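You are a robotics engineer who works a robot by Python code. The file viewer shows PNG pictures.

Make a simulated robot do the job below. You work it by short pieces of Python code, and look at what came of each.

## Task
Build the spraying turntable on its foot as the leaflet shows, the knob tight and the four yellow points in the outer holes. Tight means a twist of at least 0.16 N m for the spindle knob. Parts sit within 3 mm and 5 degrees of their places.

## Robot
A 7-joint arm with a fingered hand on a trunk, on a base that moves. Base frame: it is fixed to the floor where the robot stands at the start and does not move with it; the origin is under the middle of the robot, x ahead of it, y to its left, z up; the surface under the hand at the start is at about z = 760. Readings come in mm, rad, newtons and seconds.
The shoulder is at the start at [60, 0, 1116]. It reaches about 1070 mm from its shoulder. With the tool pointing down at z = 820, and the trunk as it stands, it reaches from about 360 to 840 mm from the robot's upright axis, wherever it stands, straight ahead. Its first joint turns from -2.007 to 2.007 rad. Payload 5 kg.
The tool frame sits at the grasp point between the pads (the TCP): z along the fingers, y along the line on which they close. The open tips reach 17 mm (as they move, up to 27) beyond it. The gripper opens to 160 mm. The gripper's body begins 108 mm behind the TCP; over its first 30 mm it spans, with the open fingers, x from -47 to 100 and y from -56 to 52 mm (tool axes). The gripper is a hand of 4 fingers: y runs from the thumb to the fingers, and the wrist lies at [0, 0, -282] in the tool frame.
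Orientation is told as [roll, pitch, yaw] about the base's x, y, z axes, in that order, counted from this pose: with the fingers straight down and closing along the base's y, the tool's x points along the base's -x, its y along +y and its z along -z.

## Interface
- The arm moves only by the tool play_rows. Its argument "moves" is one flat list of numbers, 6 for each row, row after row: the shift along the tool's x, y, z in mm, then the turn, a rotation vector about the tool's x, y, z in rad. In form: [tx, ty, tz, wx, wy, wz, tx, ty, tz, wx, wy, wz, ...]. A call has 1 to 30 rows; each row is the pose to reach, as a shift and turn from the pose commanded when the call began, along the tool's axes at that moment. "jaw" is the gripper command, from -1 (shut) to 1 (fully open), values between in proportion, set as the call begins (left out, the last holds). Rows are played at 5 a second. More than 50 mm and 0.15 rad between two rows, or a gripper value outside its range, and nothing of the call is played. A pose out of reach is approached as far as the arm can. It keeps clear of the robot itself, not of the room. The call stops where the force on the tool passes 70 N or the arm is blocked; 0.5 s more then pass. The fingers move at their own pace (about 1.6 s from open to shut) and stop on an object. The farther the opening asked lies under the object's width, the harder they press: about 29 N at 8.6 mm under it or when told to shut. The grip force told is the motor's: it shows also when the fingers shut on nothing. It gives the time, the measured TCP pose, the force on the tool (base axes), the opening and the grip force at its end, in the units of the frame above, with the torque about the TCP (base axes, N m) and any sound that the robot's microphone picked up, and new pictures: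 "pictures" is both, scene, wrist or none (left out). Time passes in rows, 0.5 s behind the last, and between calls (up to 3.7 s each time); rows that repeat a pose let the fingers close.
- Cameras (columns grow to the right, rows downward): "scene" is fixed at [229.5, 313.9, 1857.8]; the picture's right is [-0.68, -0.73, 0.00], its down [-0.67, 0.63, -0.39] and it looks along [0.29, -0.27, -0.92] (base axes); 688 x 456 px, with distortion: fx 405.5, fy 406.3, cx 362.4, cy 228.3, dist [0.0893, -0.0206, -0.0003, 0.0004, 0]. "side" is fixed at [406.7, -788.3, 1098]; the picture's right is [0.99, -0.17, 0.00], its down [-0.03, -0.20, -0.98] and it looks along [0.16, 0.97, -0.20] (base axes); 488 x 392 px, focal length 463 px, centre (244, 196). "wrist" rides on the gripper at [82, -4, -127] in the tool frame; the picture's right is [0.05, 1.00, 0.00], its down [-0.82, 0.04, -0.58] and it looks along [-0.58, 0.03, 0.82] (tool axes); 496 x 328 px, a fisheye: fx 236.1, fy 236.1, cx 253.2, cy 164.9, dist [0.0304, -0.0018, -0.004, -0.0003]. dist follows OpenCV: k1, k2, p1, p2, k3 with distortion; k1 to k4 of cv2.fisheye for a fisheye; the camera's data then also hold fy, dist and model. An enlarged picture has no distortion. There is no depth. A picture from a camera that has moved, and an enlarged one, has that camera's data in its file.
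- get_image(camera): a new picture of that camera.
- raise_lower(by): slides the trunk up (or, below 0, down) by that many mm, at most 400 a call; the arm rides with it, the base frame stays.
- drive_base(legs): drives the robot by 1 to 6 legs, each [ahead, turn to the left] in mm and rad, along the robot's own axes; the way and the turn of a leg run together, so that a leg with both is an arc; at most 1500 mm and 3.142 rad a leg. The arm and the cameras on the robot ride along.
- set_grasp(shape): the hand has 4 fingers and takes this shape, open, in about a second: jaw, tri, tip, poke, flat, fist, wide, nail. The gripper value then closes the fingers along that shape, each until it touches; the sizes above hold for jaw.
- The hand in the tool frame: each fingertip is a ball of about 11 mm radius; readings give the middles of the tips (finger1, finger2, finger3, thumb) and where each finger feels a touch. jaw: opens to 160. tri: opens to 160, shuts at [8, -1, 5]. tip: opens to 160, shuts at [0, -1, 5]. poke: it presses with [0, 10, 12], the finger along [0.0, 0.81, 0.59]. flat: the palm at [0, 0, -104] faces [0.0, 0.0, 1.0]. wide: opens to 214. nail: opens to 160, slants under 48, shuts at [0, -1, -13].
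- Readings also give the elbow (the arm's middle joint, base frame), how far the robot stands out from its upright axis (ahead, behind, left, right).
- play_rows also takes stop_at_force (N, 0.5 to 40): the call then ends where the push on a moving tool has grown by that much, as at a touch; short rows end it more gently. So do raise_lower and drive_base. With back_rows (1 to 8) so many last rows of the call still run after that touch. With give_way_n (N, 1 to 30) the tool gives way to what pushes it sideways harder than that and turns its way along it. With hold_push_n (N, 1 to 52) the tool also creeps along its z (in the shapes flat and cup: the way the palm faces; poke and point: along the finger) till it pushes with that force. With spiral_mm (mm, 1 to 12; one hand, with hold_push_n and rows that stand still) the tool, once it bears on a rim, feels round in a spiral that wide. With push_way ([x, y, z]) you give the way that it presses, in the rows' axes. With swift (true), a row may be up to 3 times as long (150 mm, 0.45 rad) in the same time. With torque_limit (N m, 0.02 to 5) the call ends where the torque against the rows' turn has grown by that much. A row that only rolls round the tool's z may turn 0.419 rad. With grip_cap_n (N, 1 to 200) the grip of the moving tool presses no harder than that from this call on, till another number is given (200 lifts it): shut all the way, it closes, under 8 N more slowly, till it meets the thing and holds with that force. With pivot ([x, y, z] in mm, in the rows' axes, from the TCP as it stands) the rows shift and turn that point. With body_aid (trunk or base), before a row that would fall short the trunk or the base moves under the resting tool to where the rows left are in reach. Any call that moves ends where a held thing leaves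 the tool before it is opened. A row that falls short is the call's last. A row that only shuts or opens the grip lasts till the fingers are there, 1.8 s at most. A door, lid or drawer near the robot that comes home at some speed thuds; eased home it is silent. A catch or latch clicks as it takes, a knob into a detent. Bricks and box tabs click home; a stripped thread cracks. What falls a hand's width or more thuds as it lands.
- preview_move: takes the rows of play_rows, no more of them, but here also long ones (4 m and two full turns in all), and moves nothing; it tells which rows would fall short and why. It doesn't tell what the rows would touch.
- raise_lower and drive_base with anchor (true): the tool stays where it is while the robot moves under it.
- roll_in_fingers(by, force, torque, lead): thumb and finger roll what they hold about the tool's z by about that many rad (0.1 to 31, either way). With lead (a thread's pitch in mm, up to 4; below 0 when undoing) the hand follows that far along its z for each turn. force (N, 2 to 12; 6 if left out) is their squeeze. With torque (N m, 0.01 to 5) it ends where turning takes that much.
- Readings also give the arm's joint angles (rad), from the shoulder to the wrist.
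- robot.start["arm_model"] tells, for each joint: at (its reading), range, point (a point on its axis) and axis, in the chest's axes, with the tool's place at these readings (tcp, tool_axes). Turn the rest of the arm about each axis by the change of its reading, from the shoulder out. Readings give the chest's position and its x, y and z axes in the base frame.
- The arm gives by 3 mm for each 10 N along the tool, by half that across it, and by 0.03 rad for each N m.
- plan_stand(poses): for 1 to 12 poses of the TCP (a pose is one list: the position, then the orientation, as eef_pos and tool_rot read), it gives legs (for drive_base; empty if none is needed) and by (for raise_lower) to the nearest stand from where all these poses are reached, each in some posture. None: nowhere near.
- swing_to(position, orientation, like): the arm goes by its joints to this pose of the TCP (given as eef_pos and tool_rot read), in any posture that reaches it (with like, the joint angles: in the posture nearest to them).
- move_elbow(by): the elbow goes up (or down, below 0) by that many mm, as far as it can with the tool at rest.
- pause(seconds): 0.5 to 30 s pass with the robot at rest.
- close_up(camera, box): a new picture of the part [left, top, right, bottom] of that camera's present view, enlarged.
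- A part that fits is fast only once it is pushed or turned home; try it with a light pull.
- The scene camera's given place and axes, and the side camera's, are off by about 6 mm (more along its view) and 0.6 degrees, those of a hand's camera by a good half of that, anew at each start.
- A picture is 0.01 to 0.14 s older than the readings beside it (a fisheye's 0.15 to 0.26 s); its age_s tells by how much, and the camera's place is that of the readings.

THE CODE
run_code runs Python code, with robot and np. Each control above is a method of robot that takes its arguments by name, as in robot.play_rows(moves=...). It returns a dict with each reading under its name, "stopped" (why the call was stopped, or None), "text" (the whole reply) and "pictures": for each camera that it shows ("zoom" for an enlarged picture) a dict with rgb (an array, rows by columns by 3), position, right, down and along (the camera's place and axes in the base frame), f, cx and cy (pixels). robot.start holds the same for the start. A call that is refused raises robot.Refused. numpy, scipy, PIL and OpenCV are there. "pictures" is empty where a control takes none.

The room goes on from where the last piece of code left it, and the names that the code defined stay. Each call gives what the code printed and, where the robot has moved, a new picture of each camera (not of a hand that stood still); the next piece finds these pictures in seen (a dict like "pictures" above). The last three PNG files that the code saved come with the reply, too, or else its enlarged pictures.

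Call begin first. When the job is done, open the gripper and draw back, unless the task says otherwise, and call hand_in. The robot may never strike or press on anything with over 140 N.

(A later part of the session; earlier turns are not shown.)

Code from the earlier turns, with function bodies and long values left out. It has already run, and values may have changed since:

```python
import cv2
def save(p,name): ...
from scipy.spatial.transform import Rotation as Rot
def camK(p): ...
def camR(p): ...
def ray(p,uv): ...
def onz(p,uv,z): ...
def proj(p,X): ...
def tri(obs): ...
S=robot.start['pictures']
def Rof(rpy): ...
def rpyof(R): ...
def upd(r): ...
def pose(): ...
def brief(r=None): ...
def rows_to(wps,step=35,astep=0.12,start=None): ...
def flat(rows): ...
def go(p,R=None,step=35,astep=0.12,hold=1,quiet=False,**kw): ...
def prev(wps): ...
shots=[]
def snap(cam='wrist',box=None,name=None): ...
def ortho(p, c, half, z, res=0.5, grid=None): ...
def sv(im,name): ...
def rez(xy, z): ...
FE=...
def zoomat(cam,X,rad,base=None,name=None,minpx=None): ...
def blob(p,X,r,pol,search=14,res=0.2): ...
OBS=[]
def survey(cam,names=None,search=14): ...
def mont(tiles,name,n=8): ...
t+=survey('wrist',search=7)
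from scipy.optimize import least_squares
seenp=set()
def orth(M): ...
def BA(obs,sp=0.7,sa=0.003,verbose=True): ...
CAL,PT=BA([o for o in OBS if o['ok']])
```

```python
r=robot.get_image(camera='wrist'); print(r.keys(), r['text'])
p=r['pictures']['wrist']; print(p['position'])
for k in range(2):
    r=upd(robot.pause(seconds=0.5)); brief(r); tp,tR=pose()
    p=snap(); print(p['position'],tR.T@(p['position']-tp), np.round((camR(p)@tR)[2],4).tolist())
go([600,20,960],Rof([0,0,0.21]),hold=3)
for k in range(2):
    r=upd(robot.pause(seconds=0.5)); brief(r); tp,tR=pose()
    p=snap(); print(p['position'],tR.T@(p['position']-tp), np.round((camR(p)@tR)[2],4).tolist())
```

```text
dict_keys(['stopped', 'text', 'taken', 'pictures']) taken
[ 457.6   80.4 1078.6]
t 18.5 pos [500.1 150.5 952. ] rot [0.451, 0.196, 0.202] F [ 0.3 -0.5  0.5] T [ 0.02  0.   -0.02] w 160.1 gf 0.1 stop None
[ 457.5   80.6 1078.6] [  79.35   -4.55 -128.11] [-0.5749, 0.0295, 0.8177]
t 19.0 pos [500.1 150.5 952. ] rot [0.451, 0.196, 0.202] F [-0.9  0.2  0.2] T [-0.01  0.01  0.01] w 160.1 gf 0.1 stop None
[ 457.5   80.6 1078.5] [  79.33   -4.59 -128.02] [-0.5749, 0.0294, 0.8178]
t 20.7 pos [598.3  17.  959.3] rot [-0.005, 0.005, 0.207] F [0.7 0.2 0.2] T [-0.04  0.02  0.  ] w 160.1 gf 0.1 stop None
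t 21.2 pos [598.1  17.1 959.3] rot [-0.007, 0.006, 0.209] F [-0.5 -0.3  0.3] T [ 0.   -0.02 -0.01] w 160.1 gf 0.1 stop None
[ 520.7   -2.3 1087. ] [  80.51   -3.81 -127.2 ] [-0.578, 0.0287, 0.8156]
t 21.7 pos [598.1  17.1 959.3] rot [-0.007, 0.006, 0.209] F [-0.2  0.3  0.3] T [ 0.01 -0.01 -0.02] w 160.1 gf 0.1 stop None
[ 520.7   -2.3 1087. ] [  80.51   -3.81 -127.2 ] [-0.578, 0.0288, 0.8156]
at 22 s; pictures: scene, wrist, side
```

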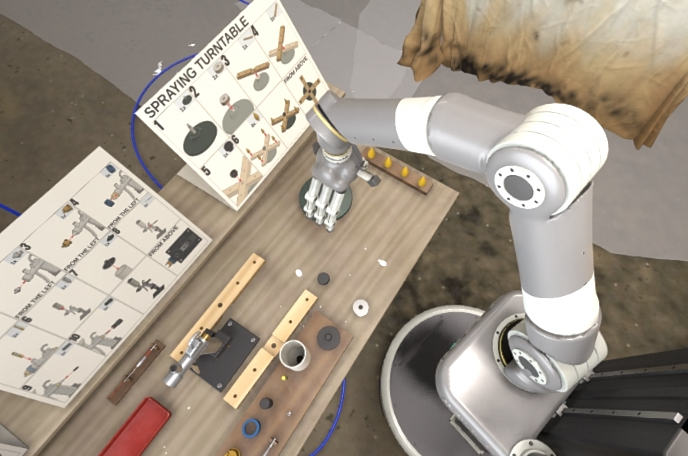

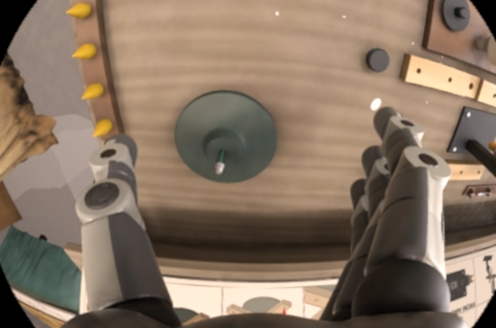

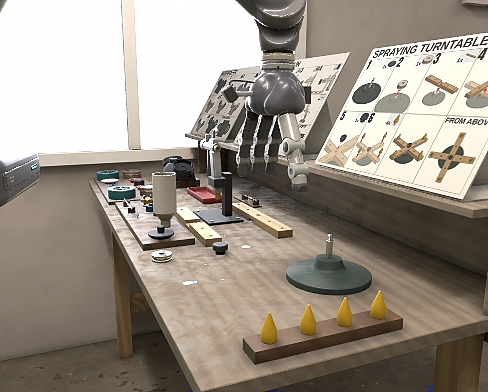

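```python
def fix(p):
    i={'wrist':0,'scene':6,'side':12}[p['cam']]
    Rc=orth(camR(p)); R=Rot.from_rotvec(CAL[i+3:i+6]).as_matrix()@Rc
    q=dict(p); q['position']=np.array(p['position'])+Rc.T@CAL[i:i+3]; q['right'],q['down'],q['along']=R; return q
for n in PT: FE[n]=(PT[n],)+FE[n][1:]
def mark(p,pts,name=None,up=2,col=(255,0,0),size=8):
    im=cv2.resize(p['rgb'].astype(np.uint8),None,fx=up,fy=up,interpolation=cv2.INTER_CUBIC)
    for n,X in pts.items():
        uv=(proj(p,X)+0.5)*up-0.5
        if len(uv)==1:
            cv2.drawMarker(im,tuple(int(round(v)) for v in uv[0]),col,cv2.MARKER_CROSS,size,1); cv2.putText(im,n,tuple(int(v)+5 for v in uv[0]),0,0.4,(0,255,255),1)
        else: cv2.polylines(im,[np.round(uv*8).astype(np.int32)],False,col,1,cv2.LINE_AA,3)
    if name: sv(im,name)
    return im
ps=snap('side',[140,195,300,295]); mark(ps,PT,'a.png')
```

```text
at 22 s; pictures: a.png
```

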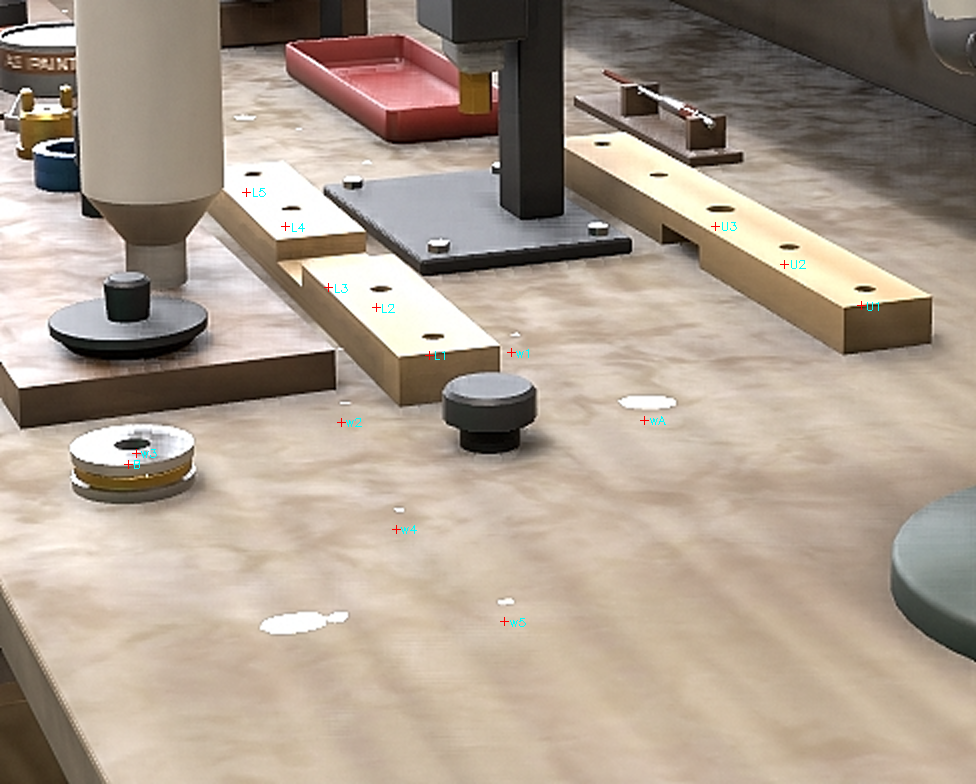

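```python
def un(uv,up=2): return (np.array(uv,float)+0.5)/up-0.5
picks=dict(L5=(253,174),L4=(291,208),L2=(381,289),L1=(433,337),U3=(720,209),U2=(789,246),U1=(865,289),wA=(647,402),w4=(399,510),w5=(505,601),B=(132,444),w1=(515,334),w2=(345,403))
tmp=[dict(n=n,p=ps,uv=un(uv),ok=True,s=3) for n,uv in picks.items()]
CAL,PT=BA([o for o in OBS if o['ok']]+tmp,verbose=False)
for n in PT: FE[n]=(PT[n],)+FE[n][1:]
def survey(cam,names=None,search=5):
    base=fix(snap(cam)); tiles=[]
    for n,(X,r,pol) in FE.items():
        if (names and n not in names) or pol==0: continue
        p=zoomat(cam,X,30,base)
        if p is None: continue
        c,im,q=blob(fix(p),X,r,pol,search)
        if c is None: continue
        OBS.append(dict(n=n,p=p,uv=proj(fix(p),c)[0],c=c,q=q,ok=True))
        t=cv2.resize(im,(130,130),interpolation=cv2.INTER_AREA); cv2.putText(t,f'{len(OBS)-1} {n}',(2,12),0,0.45,(0,255,255),1); tiles.append(t)
    return tiles
t=survey('side',list(picks)); t+=survey('wrist'); mont(t,'a.png')
bw=fix(snap('wrist')); bs=fix(snap('side'))
SP,e=tri([(bw,(219,170)),(bs,(329.5,234.5))]); print(SP,e)
zw=zoomat('wrist',SP-[0,0,25],30,bw,minpx=30); zs=zoomat('side',SP-[0,0,25],30,bs,minpx=33)
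mark(fix(zw),{'':SP},'b.png'); mark(fix(zs),{'':SP},'c.png')
```

```text
[699.56  -0.42 846.52] [0.97, 0.97]
at 22 s; pictures: a.png, b.png, c.png
```

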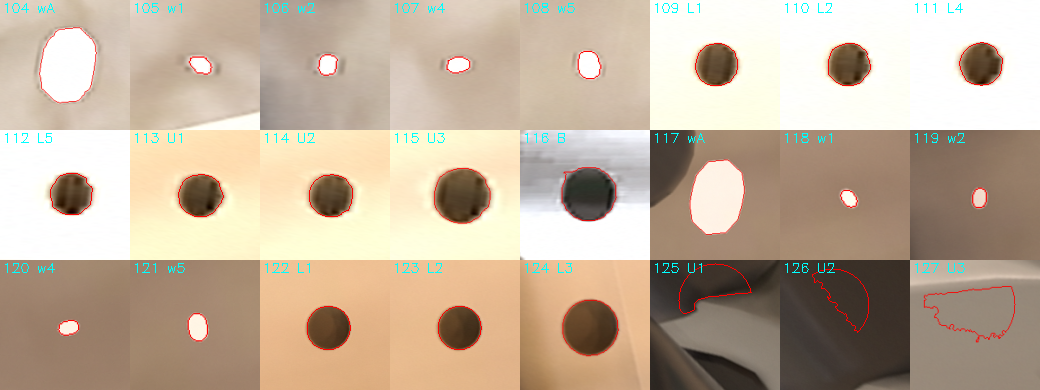

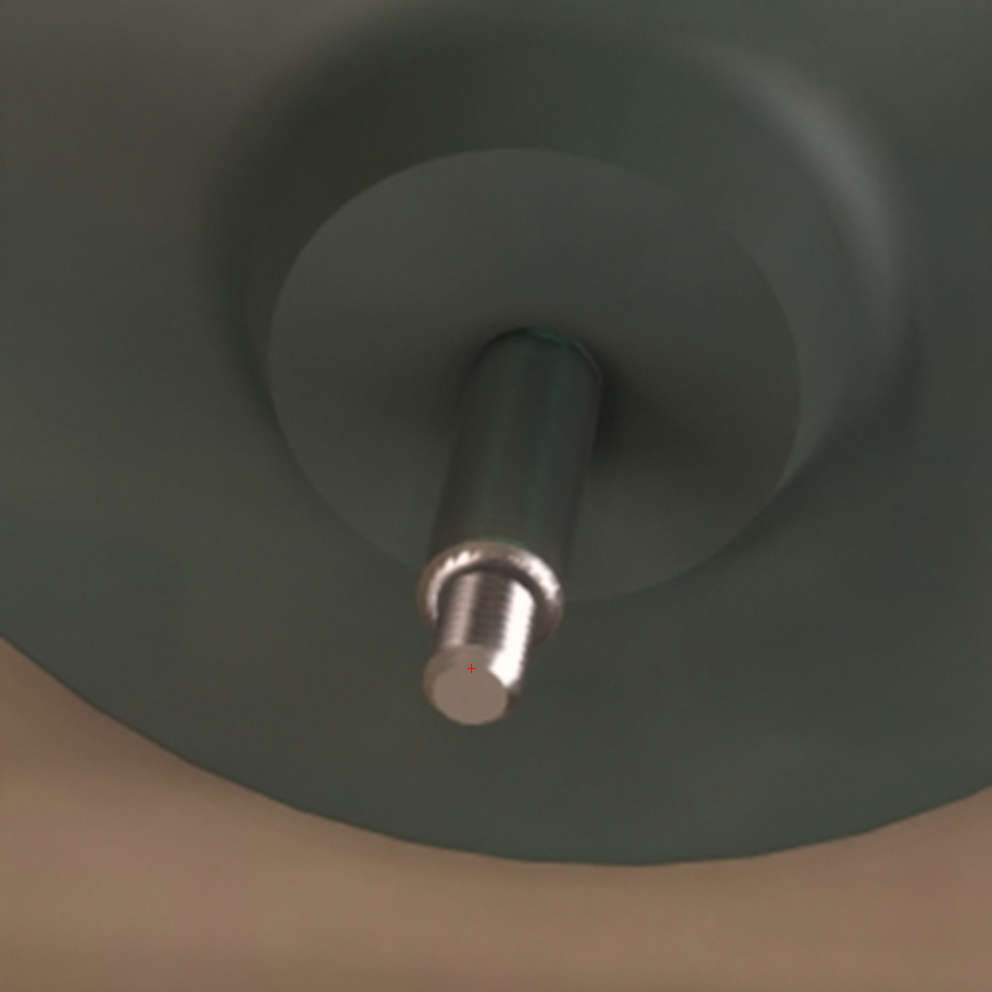

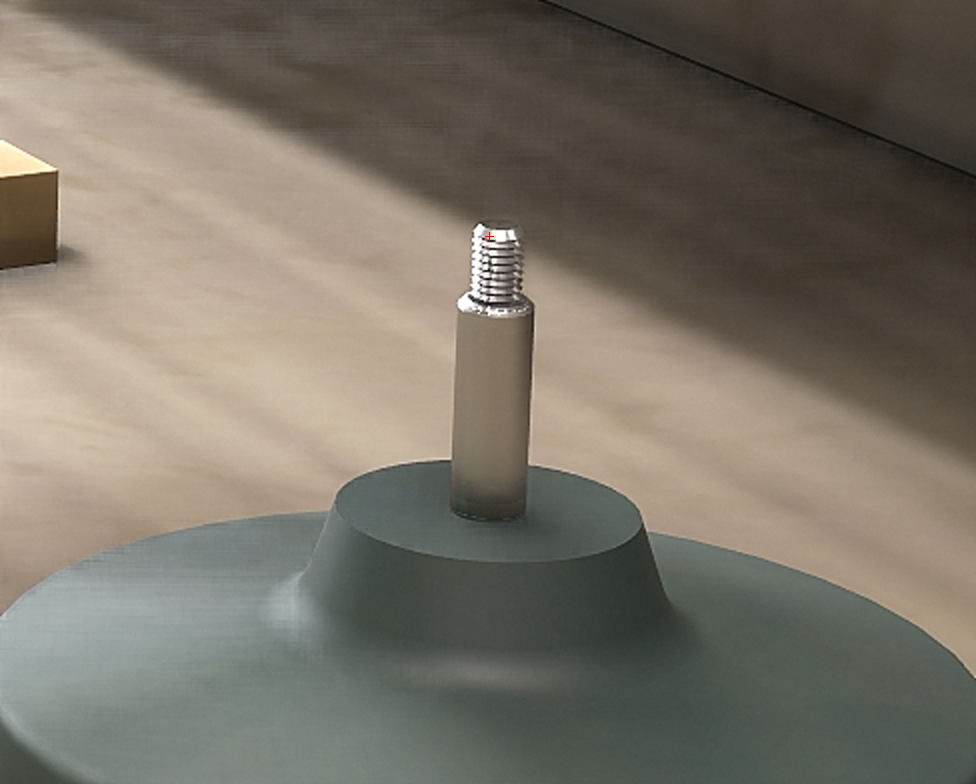

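```python
for i in (125,126,127): OBS[i]['ok']=False
FE['SP']=(SP,3,0)
OBS.append(dict(n='SP',p=zw,uv=un((471,691)),ok=True)); OBS.append(dict(n='SP',p=zs,uv=un((498,225)),ok=True))
CAL,PT=BA([o for o in OBS if o['ok']])
for n in PT: FE[n]=(PT[n],)+FE[n][1:]
cw=snap('wrist',[50,0,130,145]); cs=snap('side',[240,280,410,370]); cc=snap('scene',[355,135,440,200])
mark(cw,{},'a.png');mark(cs,{},'b.png');mark(cc,{},'c.png',up=1)
```

```text
rms 0.24708888615743646 worst [('B', 'side', np.float64(0.8)), ('L5', 'scene', np.float64(0.6)), ('wA', 'scene', np.float64(0.6)), ('w1', 'wrist', np.float64(0.5)), ('w4', 'scene', np.float64(0.5))]
wrist [ 1.62 -2.12  0.95] [-3.68  2.02 -5.02] +- [0.63 0.84 1.01] [1.83 2.16 2.53]
scene [6.   3.64 3.88] [ 2.13 -9.52 -5.84] +- [3.04 3.62 3.44] [3.22 2.81 2.64]
side [ 1.64  0.73 -1.2 ] [4.98 3.02 2.05] +- [2.55 2.22 3.44] [2.   2.66 2.17]
[[ 1.03 -0.33 -0.39 -1.1   0.21 -0.58]
 [-0.66 -0.12  0.9   1.38  0.95  0.46]
 [ 0.18  0.41 -0.72  0.2   0.23 -1.53]
 [-0.29  0.04  0.28  1.05  0.13 -0.4 ]
 [ 0.55 -0.98  0.49 -0.2  -1.24  0.69]
 [-0.13  0.43 -0.63 -1.47  0.84  0.2 ]
 [-0.91  0.35 -0.    0.89 -1.48 -0.24]
 [ 0.28  0.16  0.15  0.32  0.87 -0.7 ]]
B [389.06 151.47 775.23]
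L1 [501.37 241.89 781.03]
L2 [486.61 310.17 781.04]
L3 [471.79 378.44 770.93]
L4 [457.02 446.67 781.07]
L5 [442.24 514.95 781.03]
SP [700.67   0.03 848.27]
U1 [679.46 278.77 781.22]
U2 [663.17 346.74 781.18]
U3 [646.83 414.66 781.2 ]
w1 [540.27 303.11 761.45]
w2 [466.65 226.71 761.32]
w3 [391.14 204.14 761.16]
w4 [477.1  110.03 761.38]
w5 [502.97  24.59 761.43]
wA [578.67 208.94 761.52]
at 22 s; pictures: a.png, b.png, c.png
```

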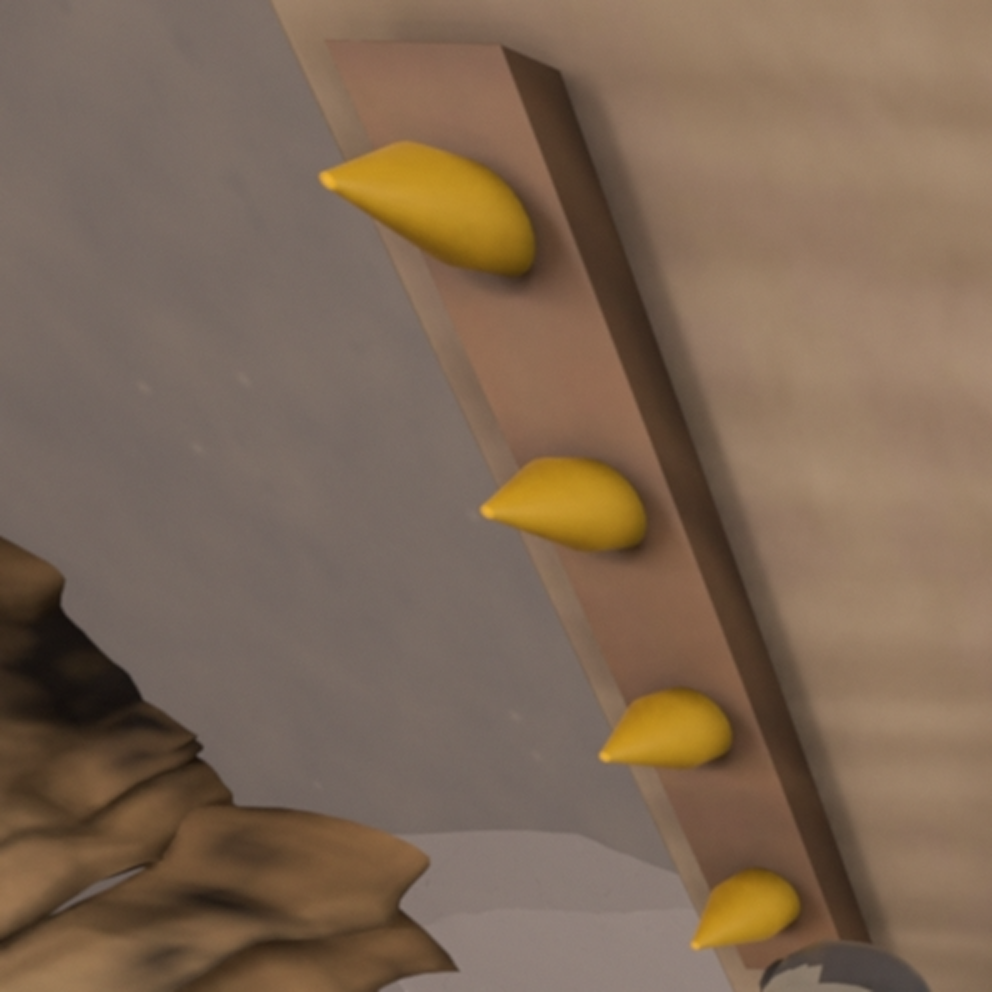

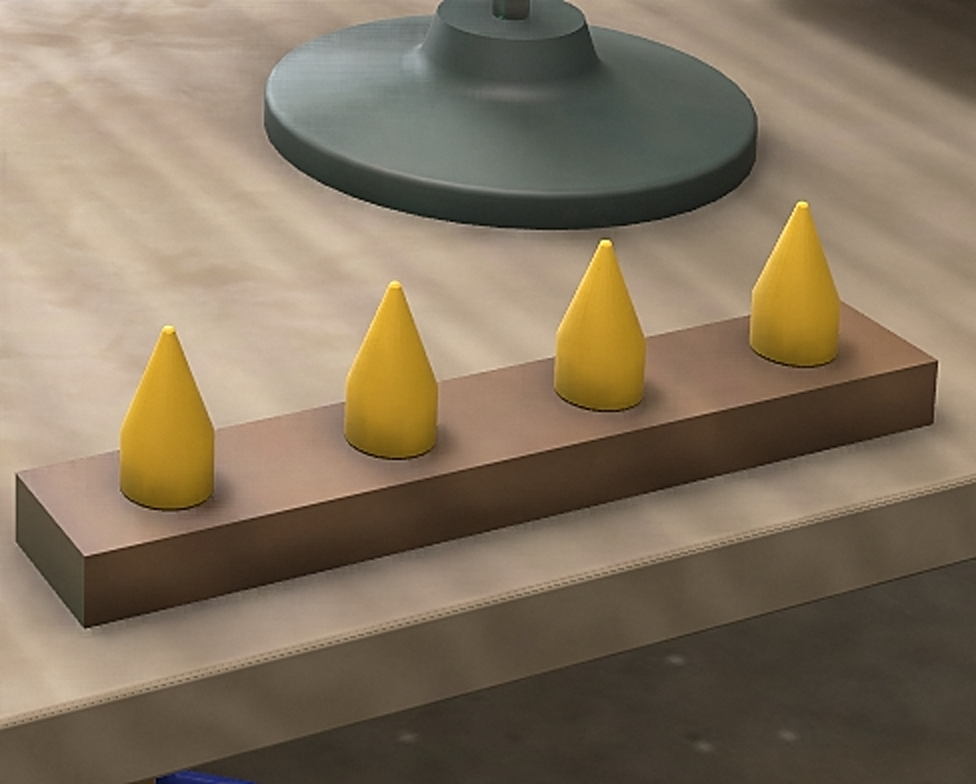

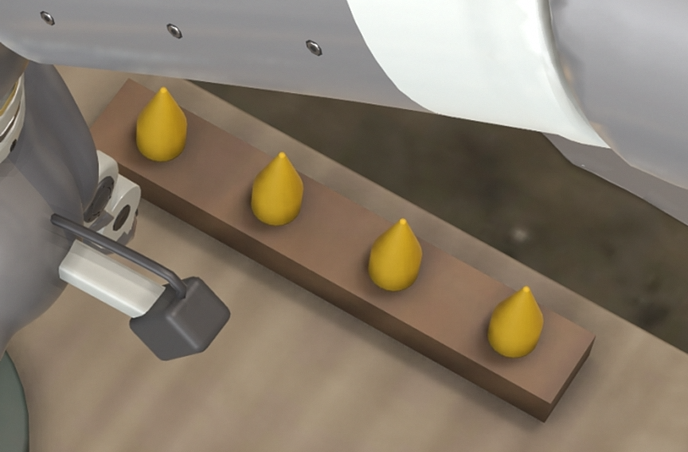

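```python
tw=[(325,178),(486,511),(604,757),(695,946)]; tsd=[(168,328),(395,284),(606,242),(802,204)]; tc=[(526,289),(402.5,221.5),(281.5,155),(163.5,90)]
for k in range(4):
    X,e=tri([(fix(cw),un(tw[k])),(fix(cs),un(tsd[k])),(fix(cc),tc[k])]); print(X,e)
    n='C%d'%(k+1); FE[n]=(X,1,0)
    OBS+= [dict(n=n,p=cw,uv=un(tw[k]),ok=True,s=2),dict(n=n,p=cs,uv=un(tsd[k]),ok=True),dict(n=n,p=cc,uv=tc[k],ok=True,s=1.5)]
CAL,PT=BA([o for o in OBS if o['ok']])
for n in PT: FE[n]=(PT[n],)+FE[n][1:]
def elev(p,c,hw,z0,z1,res=0.1,grid=5):
    # view of the vertical plane through c that faces the camera, with a mm grid
    d=np.array(c[:2])-p['position'][:2]; d/=np.linalg.norm(d); u=np.array([d[1],-d[0],0])
    us=np.arange(-hw,hw,res); zs_=np.arange(z1,z0,-res); U,Z=np.meshgrid(us,zs_)
    P=np.array([c[0],c[1],0])+U.reshape(-1,1)*u+Z.reshape(-1,1)*np.array([0,0,1.])
    uv=proj(p,P).astype(np.float32).reshape(U.shape+(2,))
    im=cv2.remap(p['rgb'].astype(np.uint8),uv[...,0],uv[...,1],cv2.INTER_CUBIC)
    for z in np.arange(np.ceil(z0/grid)*grid,z1,grid):
        i=int(round((z1-z)/res)); cv2.putText(im,str(int(z)),(2,i+4),0,0.38,(0,255,255),1)
        for a in np.arange(np.ceil(-hw/grid)*grid,hw,grid):
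            cv2.drawMarker(im,(int(round((a+hw)/res)),i),(255,0,0) if a else (0,255,0),cv2.MARKER_CROSS,5,1)
    return im
sv(elev(fix(zs),PT['SP'],35,785,855),'a.png')
sv(elev(fix(cs),PT['C1'],25,755,835),'b.png')
kz=snap('side',[200,228,245,264]); kw=snap('wrist',[357,40,397,80])
mark(fix(kw),{},'c.png',up=1)
```

```text
[ 533.36 -237.95  819.37] [0.28, 0.08, 0.27]
[ 591.66 -223.94  819.23] [0.27, 0.13, 0.28]
[ 649.98 -209.92  819.38] [0.26, 0.15, 0.31]
[ 708.16 -195.99  819.34] [0.22, 0.06, 0.26]
rms 0.2530293975665367 worst [('B', 'side', np.float64(0.9)), ('w5', 'scene', np.float64(0.6)), ('L5', 'scene', np.float64(0.6)), ('wA', 'scene', np.float64(0.5)), ('w4', 'scene', np.float64(0.5))]
wrist [ 1.6  -2.14  0.96] [-3.56  1.98 -5.03] +- [0.63 0.84 1.  ] [1.82 2.15 2.52]
scene [5.27 4.79 3.76] [  1.08 -10.18  -5.88] +- [2.73 2.95 3.39] [2.61 2.55 2.55]
side [ 1.42  0.88 -0.79] [4.8  2.87 2.41] +- [2.49 2.17 3.4 ] [1.95 2.61 2.12]
[[ 1.02 -0.33 -0.37 -1.17  0.17 -0.6 ]
 [-0.68 -0.12  0.91  1.35  0.87  0.49]
 [ 0.18  0.4  -0.7   0.2   0.22 -1.55]
 [-0.3   0.04  0.29  1.01  0.07 -0.46]
 [ 0.56 -0.97  0.5  -0.26 -1.22  0.69]
 [-0.14  0.43 -0.6  -1.56  0.76  0.15]
 [-0.92  0.35  0.02  0.86 -1.52 -0.18]
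 [ 0.32  0.15  0.04  0.61  1.09 -0.61]]
B [389.09 151.45 775.25]
C1 [ 533.32 -237.9   819.38]
C2 [ 591.64 -223.87  819.28]
C3 [ 649.94 -209.83  819.46]
C4 [ 708.09 -195.88  819.44]
L1 [501.38 241.86 781.09]
L2 [486.61 310.13 781.1 ]
L3 [471.79 378.38 771.02]
L4 [457.04 446.59 781.13]
L5 [442.27 514.83 781.11]
SP [700.53   0.06 848.37]
U1 [679.39 278.7  781.37]
U2 [663.11 346.65 781.32]
U3 [646.77 414.54 781.34]
w1 [540.27 303.05 761.55]
w2 [466.67 226.68 761.39]
w3 [391.16 204.12 761.18]
w4 [477.11 110.02 761.44]
w5 [502.97  24.59 761.51]
wA [578.65 208.9  761.62]
at 22 s; pictures: a.png, b.png, c.png
```

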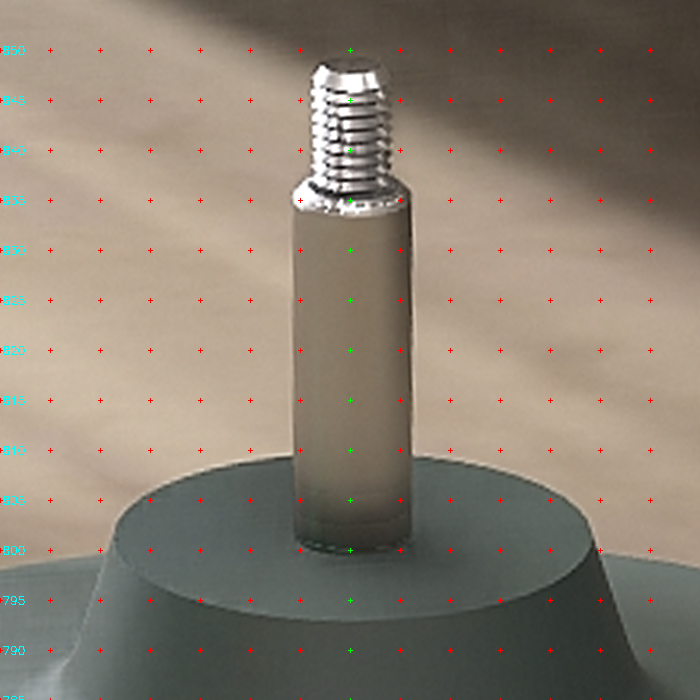

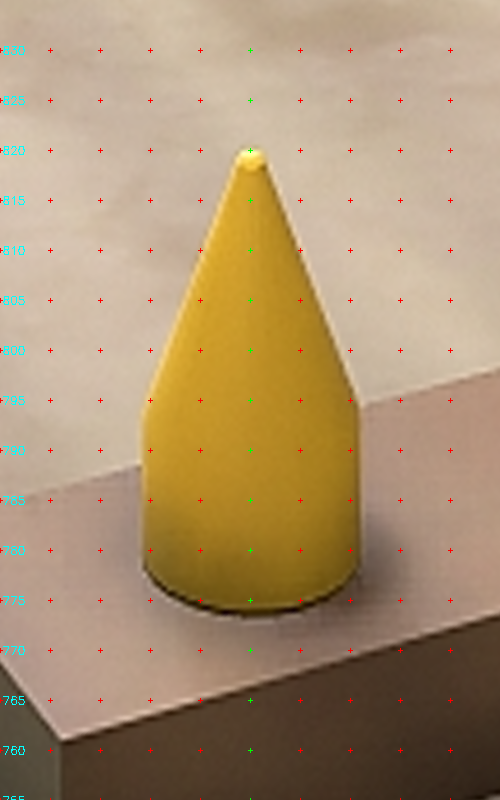

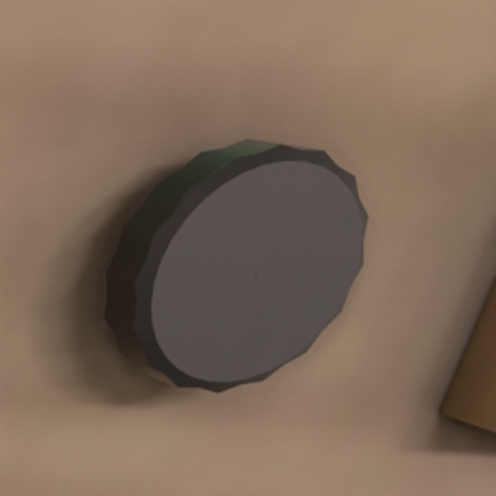

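```python
o=onz(fix(kw),(255,273),783); print(o)
for z in (780,783,786): print(z,onz(fix(kw),(255,273),z))
kc=snap('scene',[303,264,343,294])
K0=onz(fix(kw),(255,273),783)
a=elev(fix(kz),K0,25,750,795); bz=snap('side',[140,240,185,276]); b=elev(fix(bz),PT['B'],25,750,795)
sv(np.hstack([a,b]),'a.png')
p=snap('scene',[160,230,350,420]); im,xs,ys=ortho(fix(p),(540,370),(190,240),781.2,0.45,20); sv(im,'b.png')
sh=snap('side',[290,120,488,260]); mark(sh,{},'c.png')
```

```text
[514.56 171.67 783.  ]
780 [514.52 173.38 780.  ]
783 [514.56 171.67 783.  ]
786 [514.61 169.95 786.  ]
at 22 s; pictures: a.png, b.png, c.png
```

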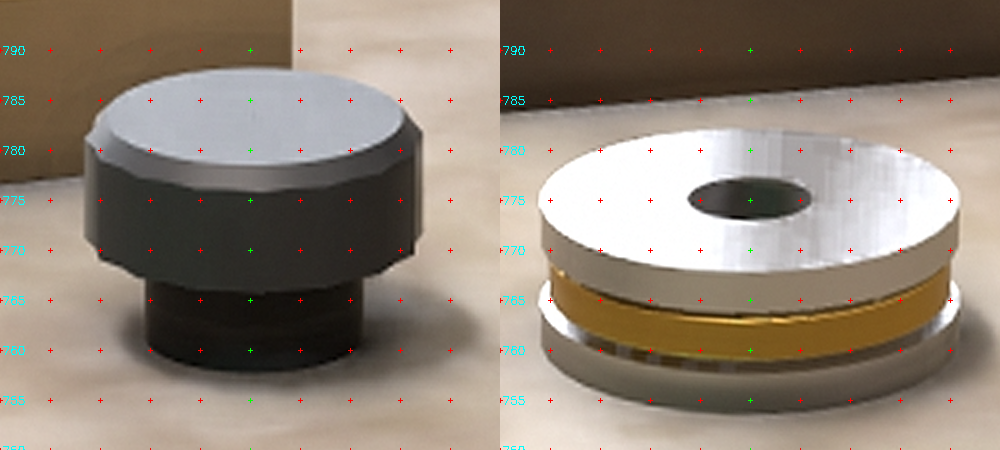

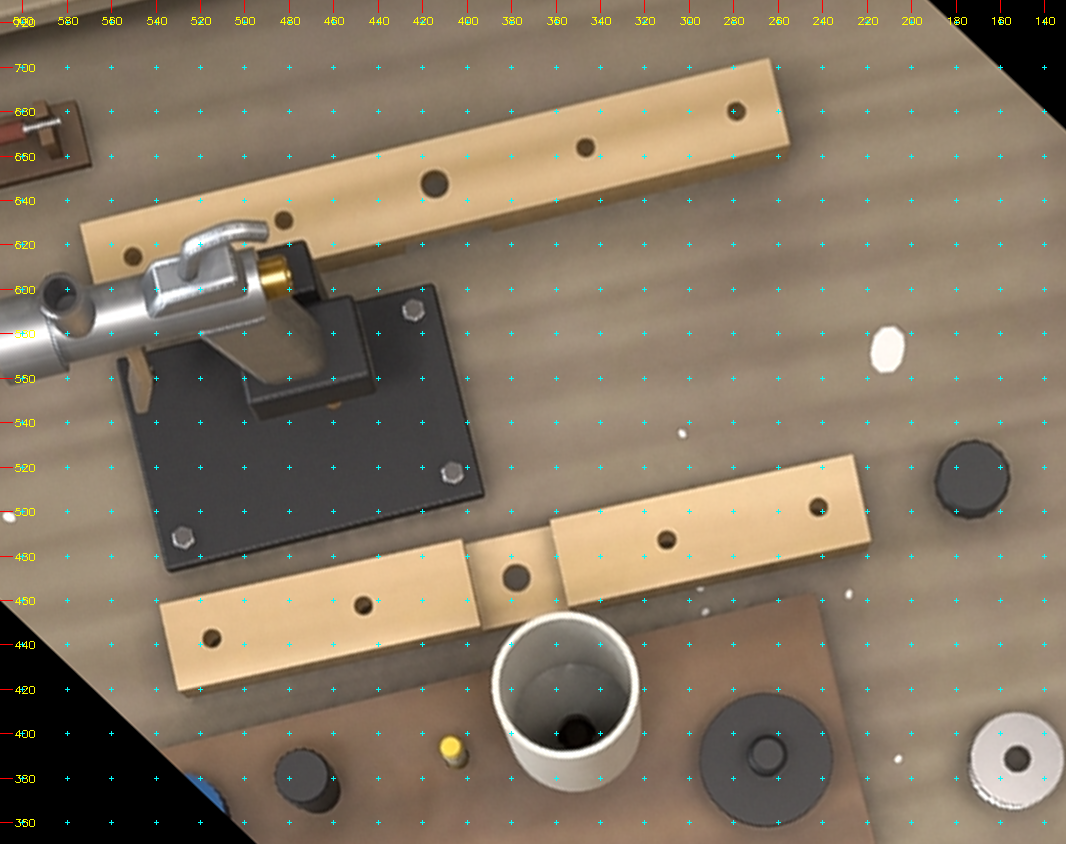

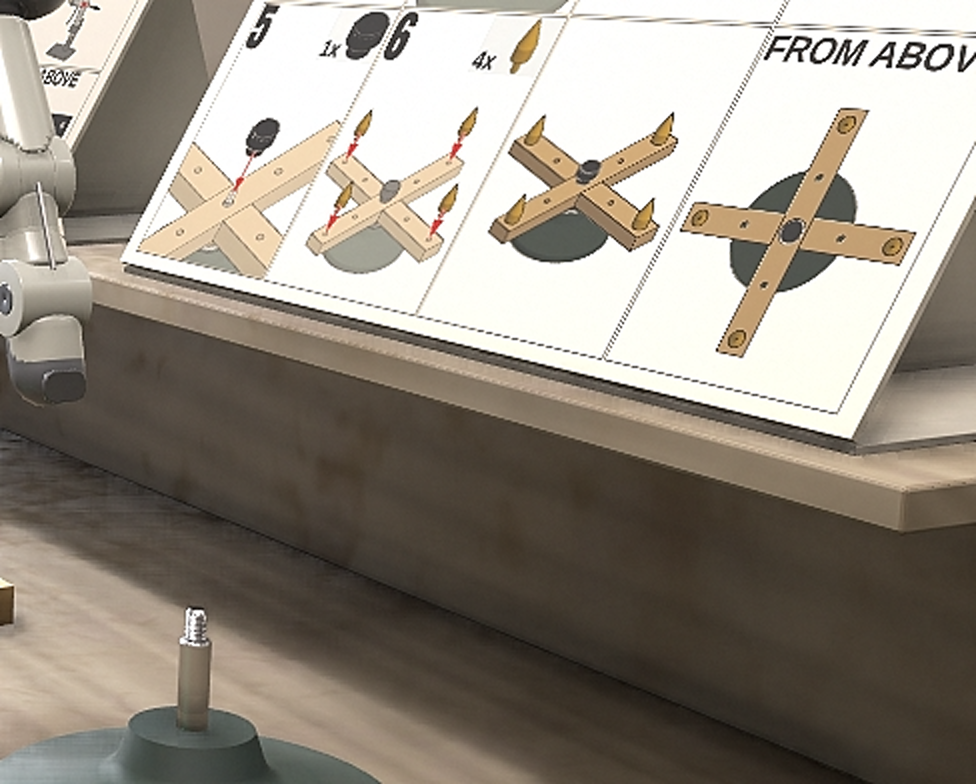

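```python
sc=dict(S['scene']); sc['cam']='scene'; scf=fix(sc); sd=dict(S['side']); sd['cam']='side'; sdf=fix(sd)
print('shelf corner',tri([(fix(sh),un((905,488))),(scf,(345.5,93))]))
print('leaflet bl',tri([(fix(sh),un((122,264))),(scf,(236,210))]))
print('leaflet br',tri([(fix(sh),un((855,440))),(scf,(334,93))]))
print('leaflet tl',tri([(sdf,(372,51)),(scf,(135,113))]))
print('cup top',tri([(scf,(292,353.5)),(sdf,(164,174))]))
print('gun top',tri([(scf,(203,333)),(sdf,(214,140))]))
for uv in [(100,280),(500,385),(905,488)]: print(onz(fix(sh),un(uv),941))
pg=snap('side',[170,120,260,240]); mark(pg,{},'a.png')
r=upd(robot.set_grasp(shape='tip')); print(r['text'])
r=go([600,20,960],Rof([0,0,0.21]),jaw=-0.2,hold=6); print(r['fingertips'])
```

```text
shelf corner (array([ 834.25, -210.08,  940.12]), [1.42, 1.42])
leaflet bl (array([744.84, 234.42, 946.01]), [1.44, 1.44])
leaflet br (array([ 844.07, -177.79,  949.81]), [3.45, 3.45])
leaflet tl (array([ 886.86,  270.98, 1203.52]), [2.41, 2.41])
cup top (array([398.16, 351.27, 911.41]), [0.35, 0.35])
gun top (array([536.97, 453.16, 985.33]), [5.09, 5.09])
[726.88 215.01 941.  ]
[791.81 -48.1  941.  ]
[ 835.33 -210.41  941.  ]
time_s: 22.6
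eef_pos: [598.1, 17.2, 959.3]
tool_rot: [-0.005, 0.004, 0.207]
contact_force: [0.3, -0.5, 0.2]
torque: [0.0, 0.01, 0.01]
grip_width: 160.1
finger_force: 0.2
shape: tip
fingertips: [[30.2, 122.5, -12.5], [-0.5, 90.0, 6.2], [-29.8, 122.9, -12.8], [-0.2, -92.8, 4.0]]
joint angles: [0.134, 0.457, 0.213, 1.773, -0.419, 1.087, -1.939]
elbow: [263.6, -18.7, 1445.9]
trunk travel left (down, up): [-725.0, 265.0]
robot x, y, heading: [4.5, -2.4, -0.0]
stands out: [656.0, 302.0, 345.0, 345.0]
chest position: [0.3, -0.5, 1116.4]
chest axes: [[1.0, 0.0, -0.0001], [0.0, 1.0, -0.0001], [0.0001, 0.0001, 1.0]]
t 24.5 pos [600.9  20.3 958.6] rot [-0.003, -0.001, 0.209] F [0.2 0.3 0.2] T [0.   0.   0.01] w 70.8 gf 11.5 stop None
[[29.7, 125.2, -14.5], [0.6, 43.0, 6.2], [-30.7, 121.7, -13.3], [0.2, -50.9, 4.6]]
at 25 s; pictures: scene, wrist, side, a.png
```

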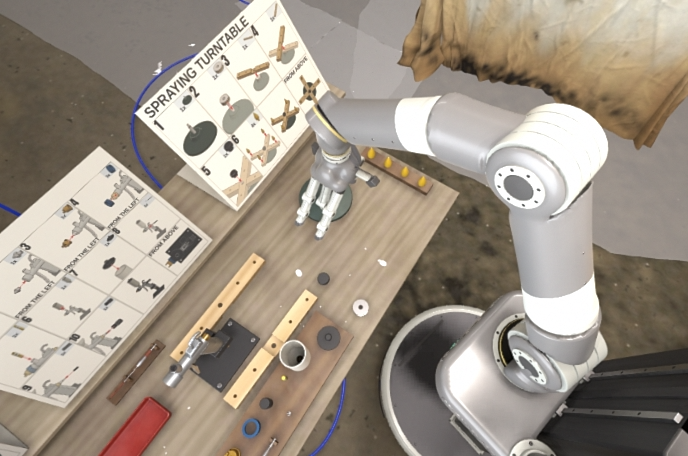

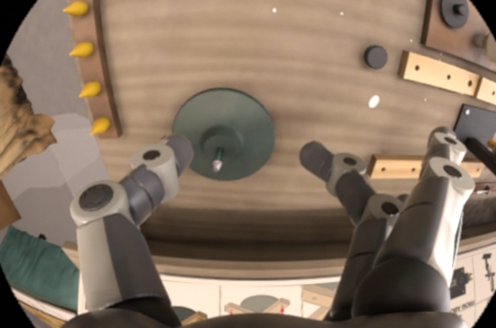

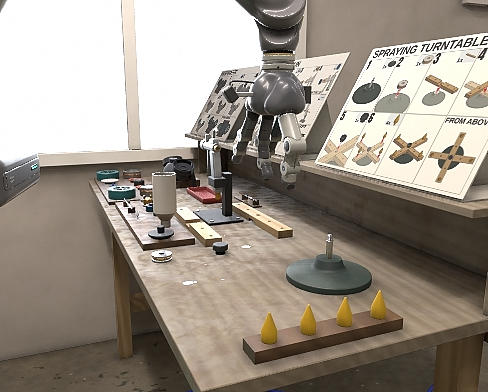

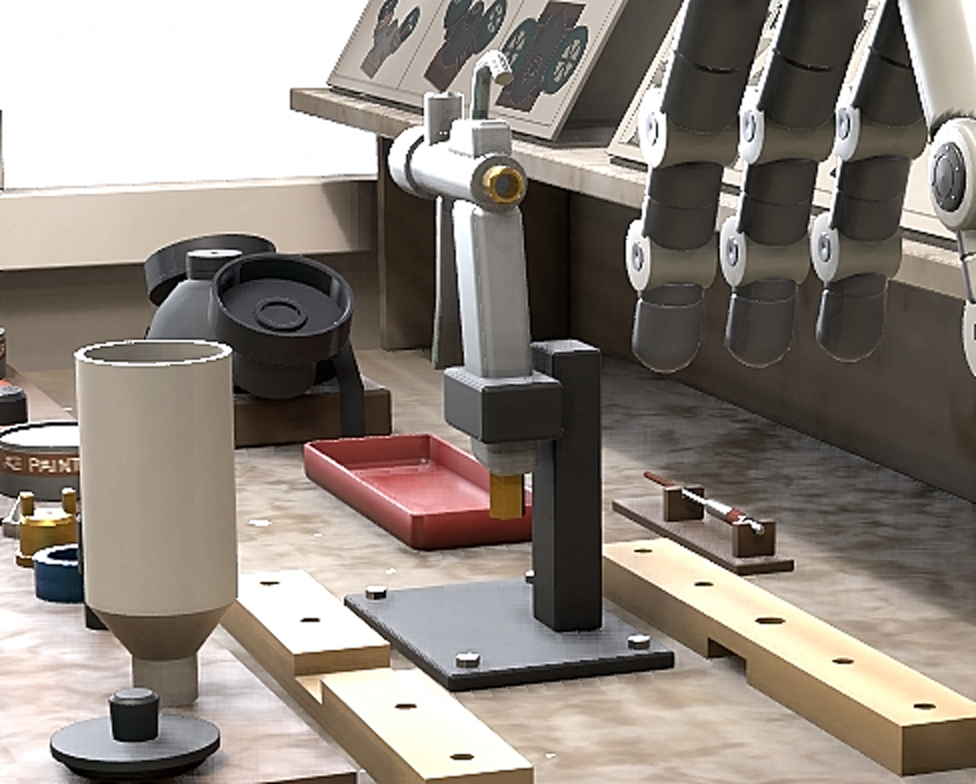

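```python
def jawv(w): return float(np.clip(w/80.-1,-1,1))
def grip(w,n=4,**kw):
    r=upd(robot.play_rows(moves=[0.]*6*n,jaw=jawv(w),**kw)); return r
go([560,-60,900],Rof([0,0,-1.75]),hold=2)
ims=[]
for shp,w in (('tip',34),('tri',42),('jaw',40),('nail',30)):
    upd(robot.set_grasp(shape=shp)); r=grip(w,10); print(shp,r['grip_width'],r['fingertips']); brief()
    tp,tR=pose(); bs=fix(snap('side')); z=zoomat('side',tp+[0,0,70],150,bs)
    ims.append(elev(fix(z),tp,140,tp[2]-30,tp[2]+230,0.5,20))
sv(np.vstack([np.hstack(ims[:2]),np.hstack(ims[2:])]),'a.png')
```

```text
t 29.0 pos [560.7 -57.9 901.3] rot [-0.003, 0.002, -1.749] F [-0.1  0.1  0.2] T [ 0.    0.   -0.03] w 64.2 gf 0.1 stop None
tip 35.5 [[29.9, 119.0, -9.7], [-0.2, 26.5, 5.5], [-30.2, 124.7, -14.8], [-0.1, -29.9, 4.6]]
t 34.3 pos [560.8 -57.7 901.3] rot [-0.001, 0.002, -1.746] F [ 1.3  0.4 -0.2] T [ 0.02 -0.04 -0.02] w 35.5 gf 0.1 stop None
tri 42.4 [[31.0, 30.8, 6.3], [0.1, 30.3, 6.5], [-30.2, 124.7, -14.8], [0.2, -33.8, 4.2]]
t 39.6 pos [560.8 -57.7 901.3] rot [-0.001, 0.002, -1.746] F [0.5 1.1 0.9] T [-0.01 -0.02 -0.02] w 42.4 gf 0.0 stop None
jaw 40.4 [[30.3, 31.0, 6.3], [0.1, 29.9, 5.6], [-29.6, 30.1, 6.1], [-0.3, -32.8, 3.5]]
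t 44.9 pos [560.8 -57.7 901.3] rot [-0.002, 0.003, -1.748] F [-0.5 -0.1  0. ] T [ 0.05  0.01 -0.01] w 40.4 gf 0.0 stop None
nail 30.6 [[29.8, 123.8, -12.9], [0.4, 25.4, -12.8], [-29.7, 125.0, -14.2], [-0.1, -28.1, -13.6]]
t 50.2 pos [560.8 -57.8 901.3] rot [-0.002, 0.003, -1.748] F [0.4 0.1 0. ] T [-0.01  0.    0.04] w 30.6 gf 0.1 stop None
at 50 s; pictures: scene, wrist, side, a.png
```

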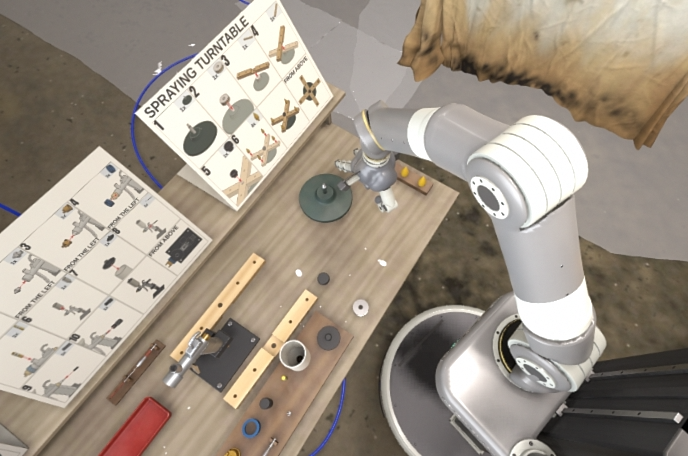

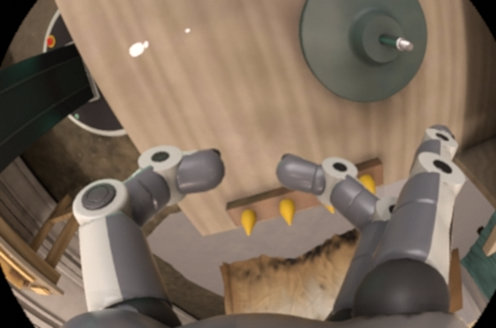

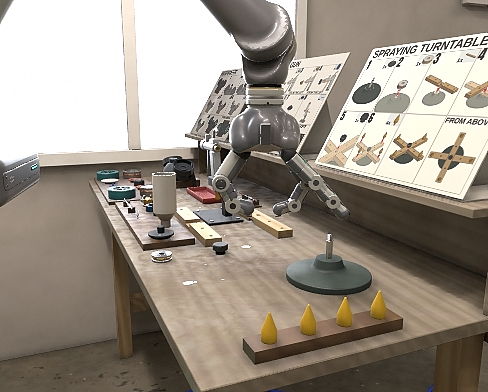

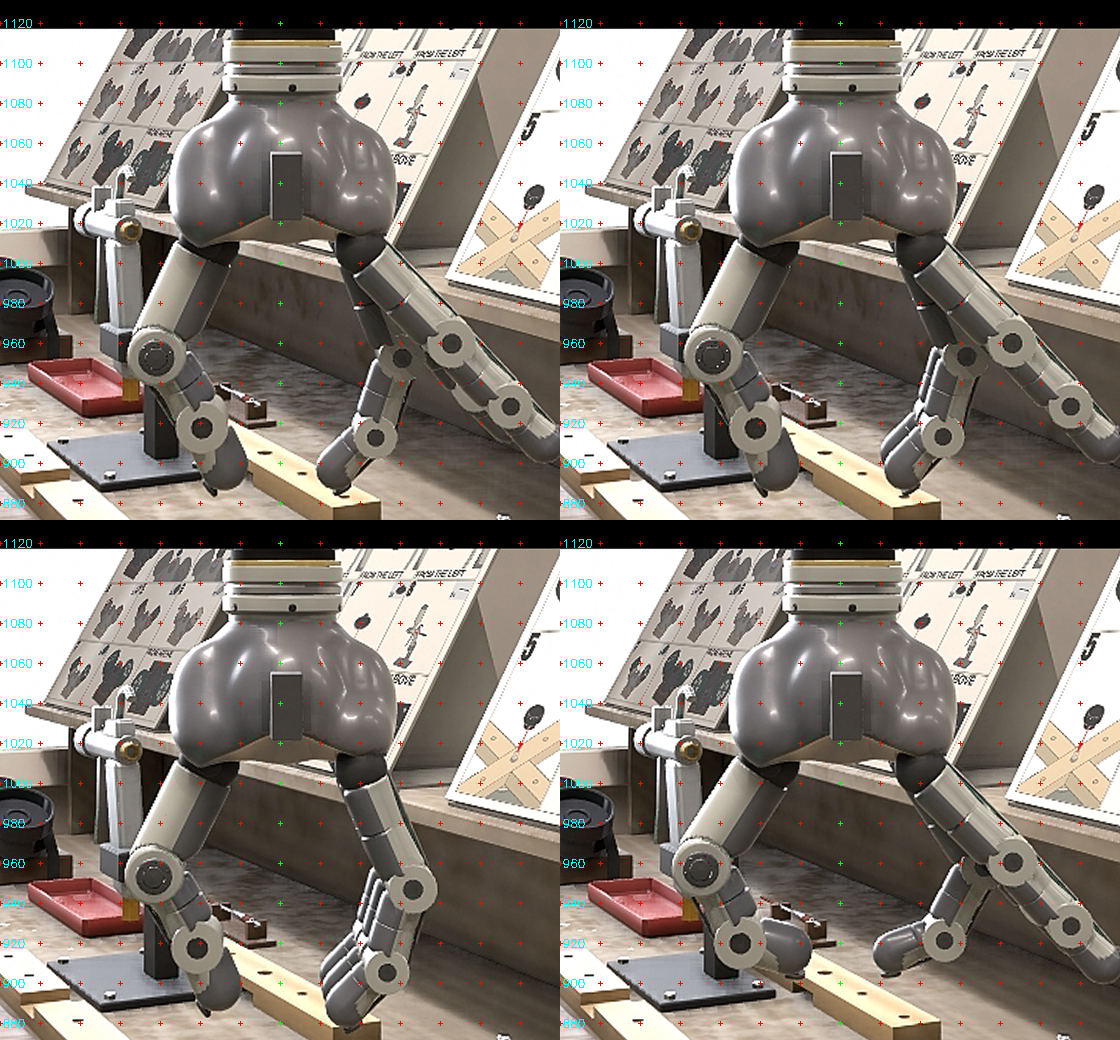

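```python
def rel(d,step=10,hold=1,rv=None,quiet=False,**kw):
    p,R=pose(); R2=R if rv is None else Rot.from_rotvec(rv).as_matrix()@R
    return go(p+np.array(d,float),R2,step=step,hold=hold,quiet=quiet,**kw)
MT=np.array([80.8,-4.0,-127.3]); 
allw=[p for p in shots if p['cam']=='wrist']
u={tuple(np.round(p['position']/3)):p for p in allw}
MT=np.mean([p['tool'][1].T@(fix(p)['position']-p['tool'][0]) for p in u.values()],0)
MR=orth(np.mean([camR(fix(p))@p['tool'][1] for p in u.values()],0)); print(len(u),MT,MR)
def intool(p):
    q=dict(p); q['position']=MT; q['right'],q['down'],q['along']=MR; return q
def attool(p,tp,tR):
    q=dict(p); q['position']=tp+tR@MT; q['right'],q['down'],q['along']=MR@tR.T; return q
upd(robot.set_grasp(shape='tip'))
Rb=Rof([0,0,-2.2]); B=PT['B']
prev([([B[0],B[1],900],Rb),([B[0],B[1],778],Rb)])
go([B[0],B[1],900],Rb,jaw=jawv(64)); r=go([B[0],B[1],815],Rb,step=25,hold=3); print(r['fingertips'],r['joint angles'])
def look(X,rad=40,name=None,cam='wrist'):
    return zoomat(cam,X,rad,fix(snap(cam)),name)
z=look(B,45); tp,tR=pose()
c,im,q=blob(attool(z,tp,tR),B,6,-1,6); print('bearing by reading',c,'rel',c-tp,q); c2=blob(fix(z),B,6,-1,6)[0]; print(c2)
sv(im,'a.png')
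```

```text
10 [  81.92   -2.6  -125.33] [[ 0.05  1.   -0.  ]
 [-0.82  0.04 -0.57]
 [-0.57  0.03  0.82]]
every row is in reach
fingertips at the last pose, as now bent (base frame): [[506.0, 103.0, 792.0], [459.0, 100.0, 771.0], [472.0, 53.0, 794.0], [316.0, 204.0, 773.0]]
t 53.4 pos [390.2 149.8 900.7] rot [0.001, -0.003, -2.194] F [ 0.2 -0.1 -0.7] T [ 0.03 -0.04 -0.03] w 62.9 gf 0.0 stop None
t 54.9 pos [388.5 154.9 813.1] rot [-0.002, 0.003, -2.202] F [-0.8  0.5 -0.4] T [ 0.03  0.03 -0.01] w 64.9 gf 0.2 stop None
[[29.6, 124.4, -14.3], [0.6, 42.5, 6.4], [-30.2, 124.2, -15.4], [-0.2, -44.7, 4.5]] [-0.583, 0.426, -0.157, 2.382, 0.099, 0.396, 0.784]
bearing by reading [390.29 154.16 775.25] rel [  1.79  -0.74 -37.85] (np.float64(8.12433000308769), np.float64(137.66895731306158))
[392.53 153.93 775.25]
at 55 s; pictures: scene, wrist, side, a.png
```

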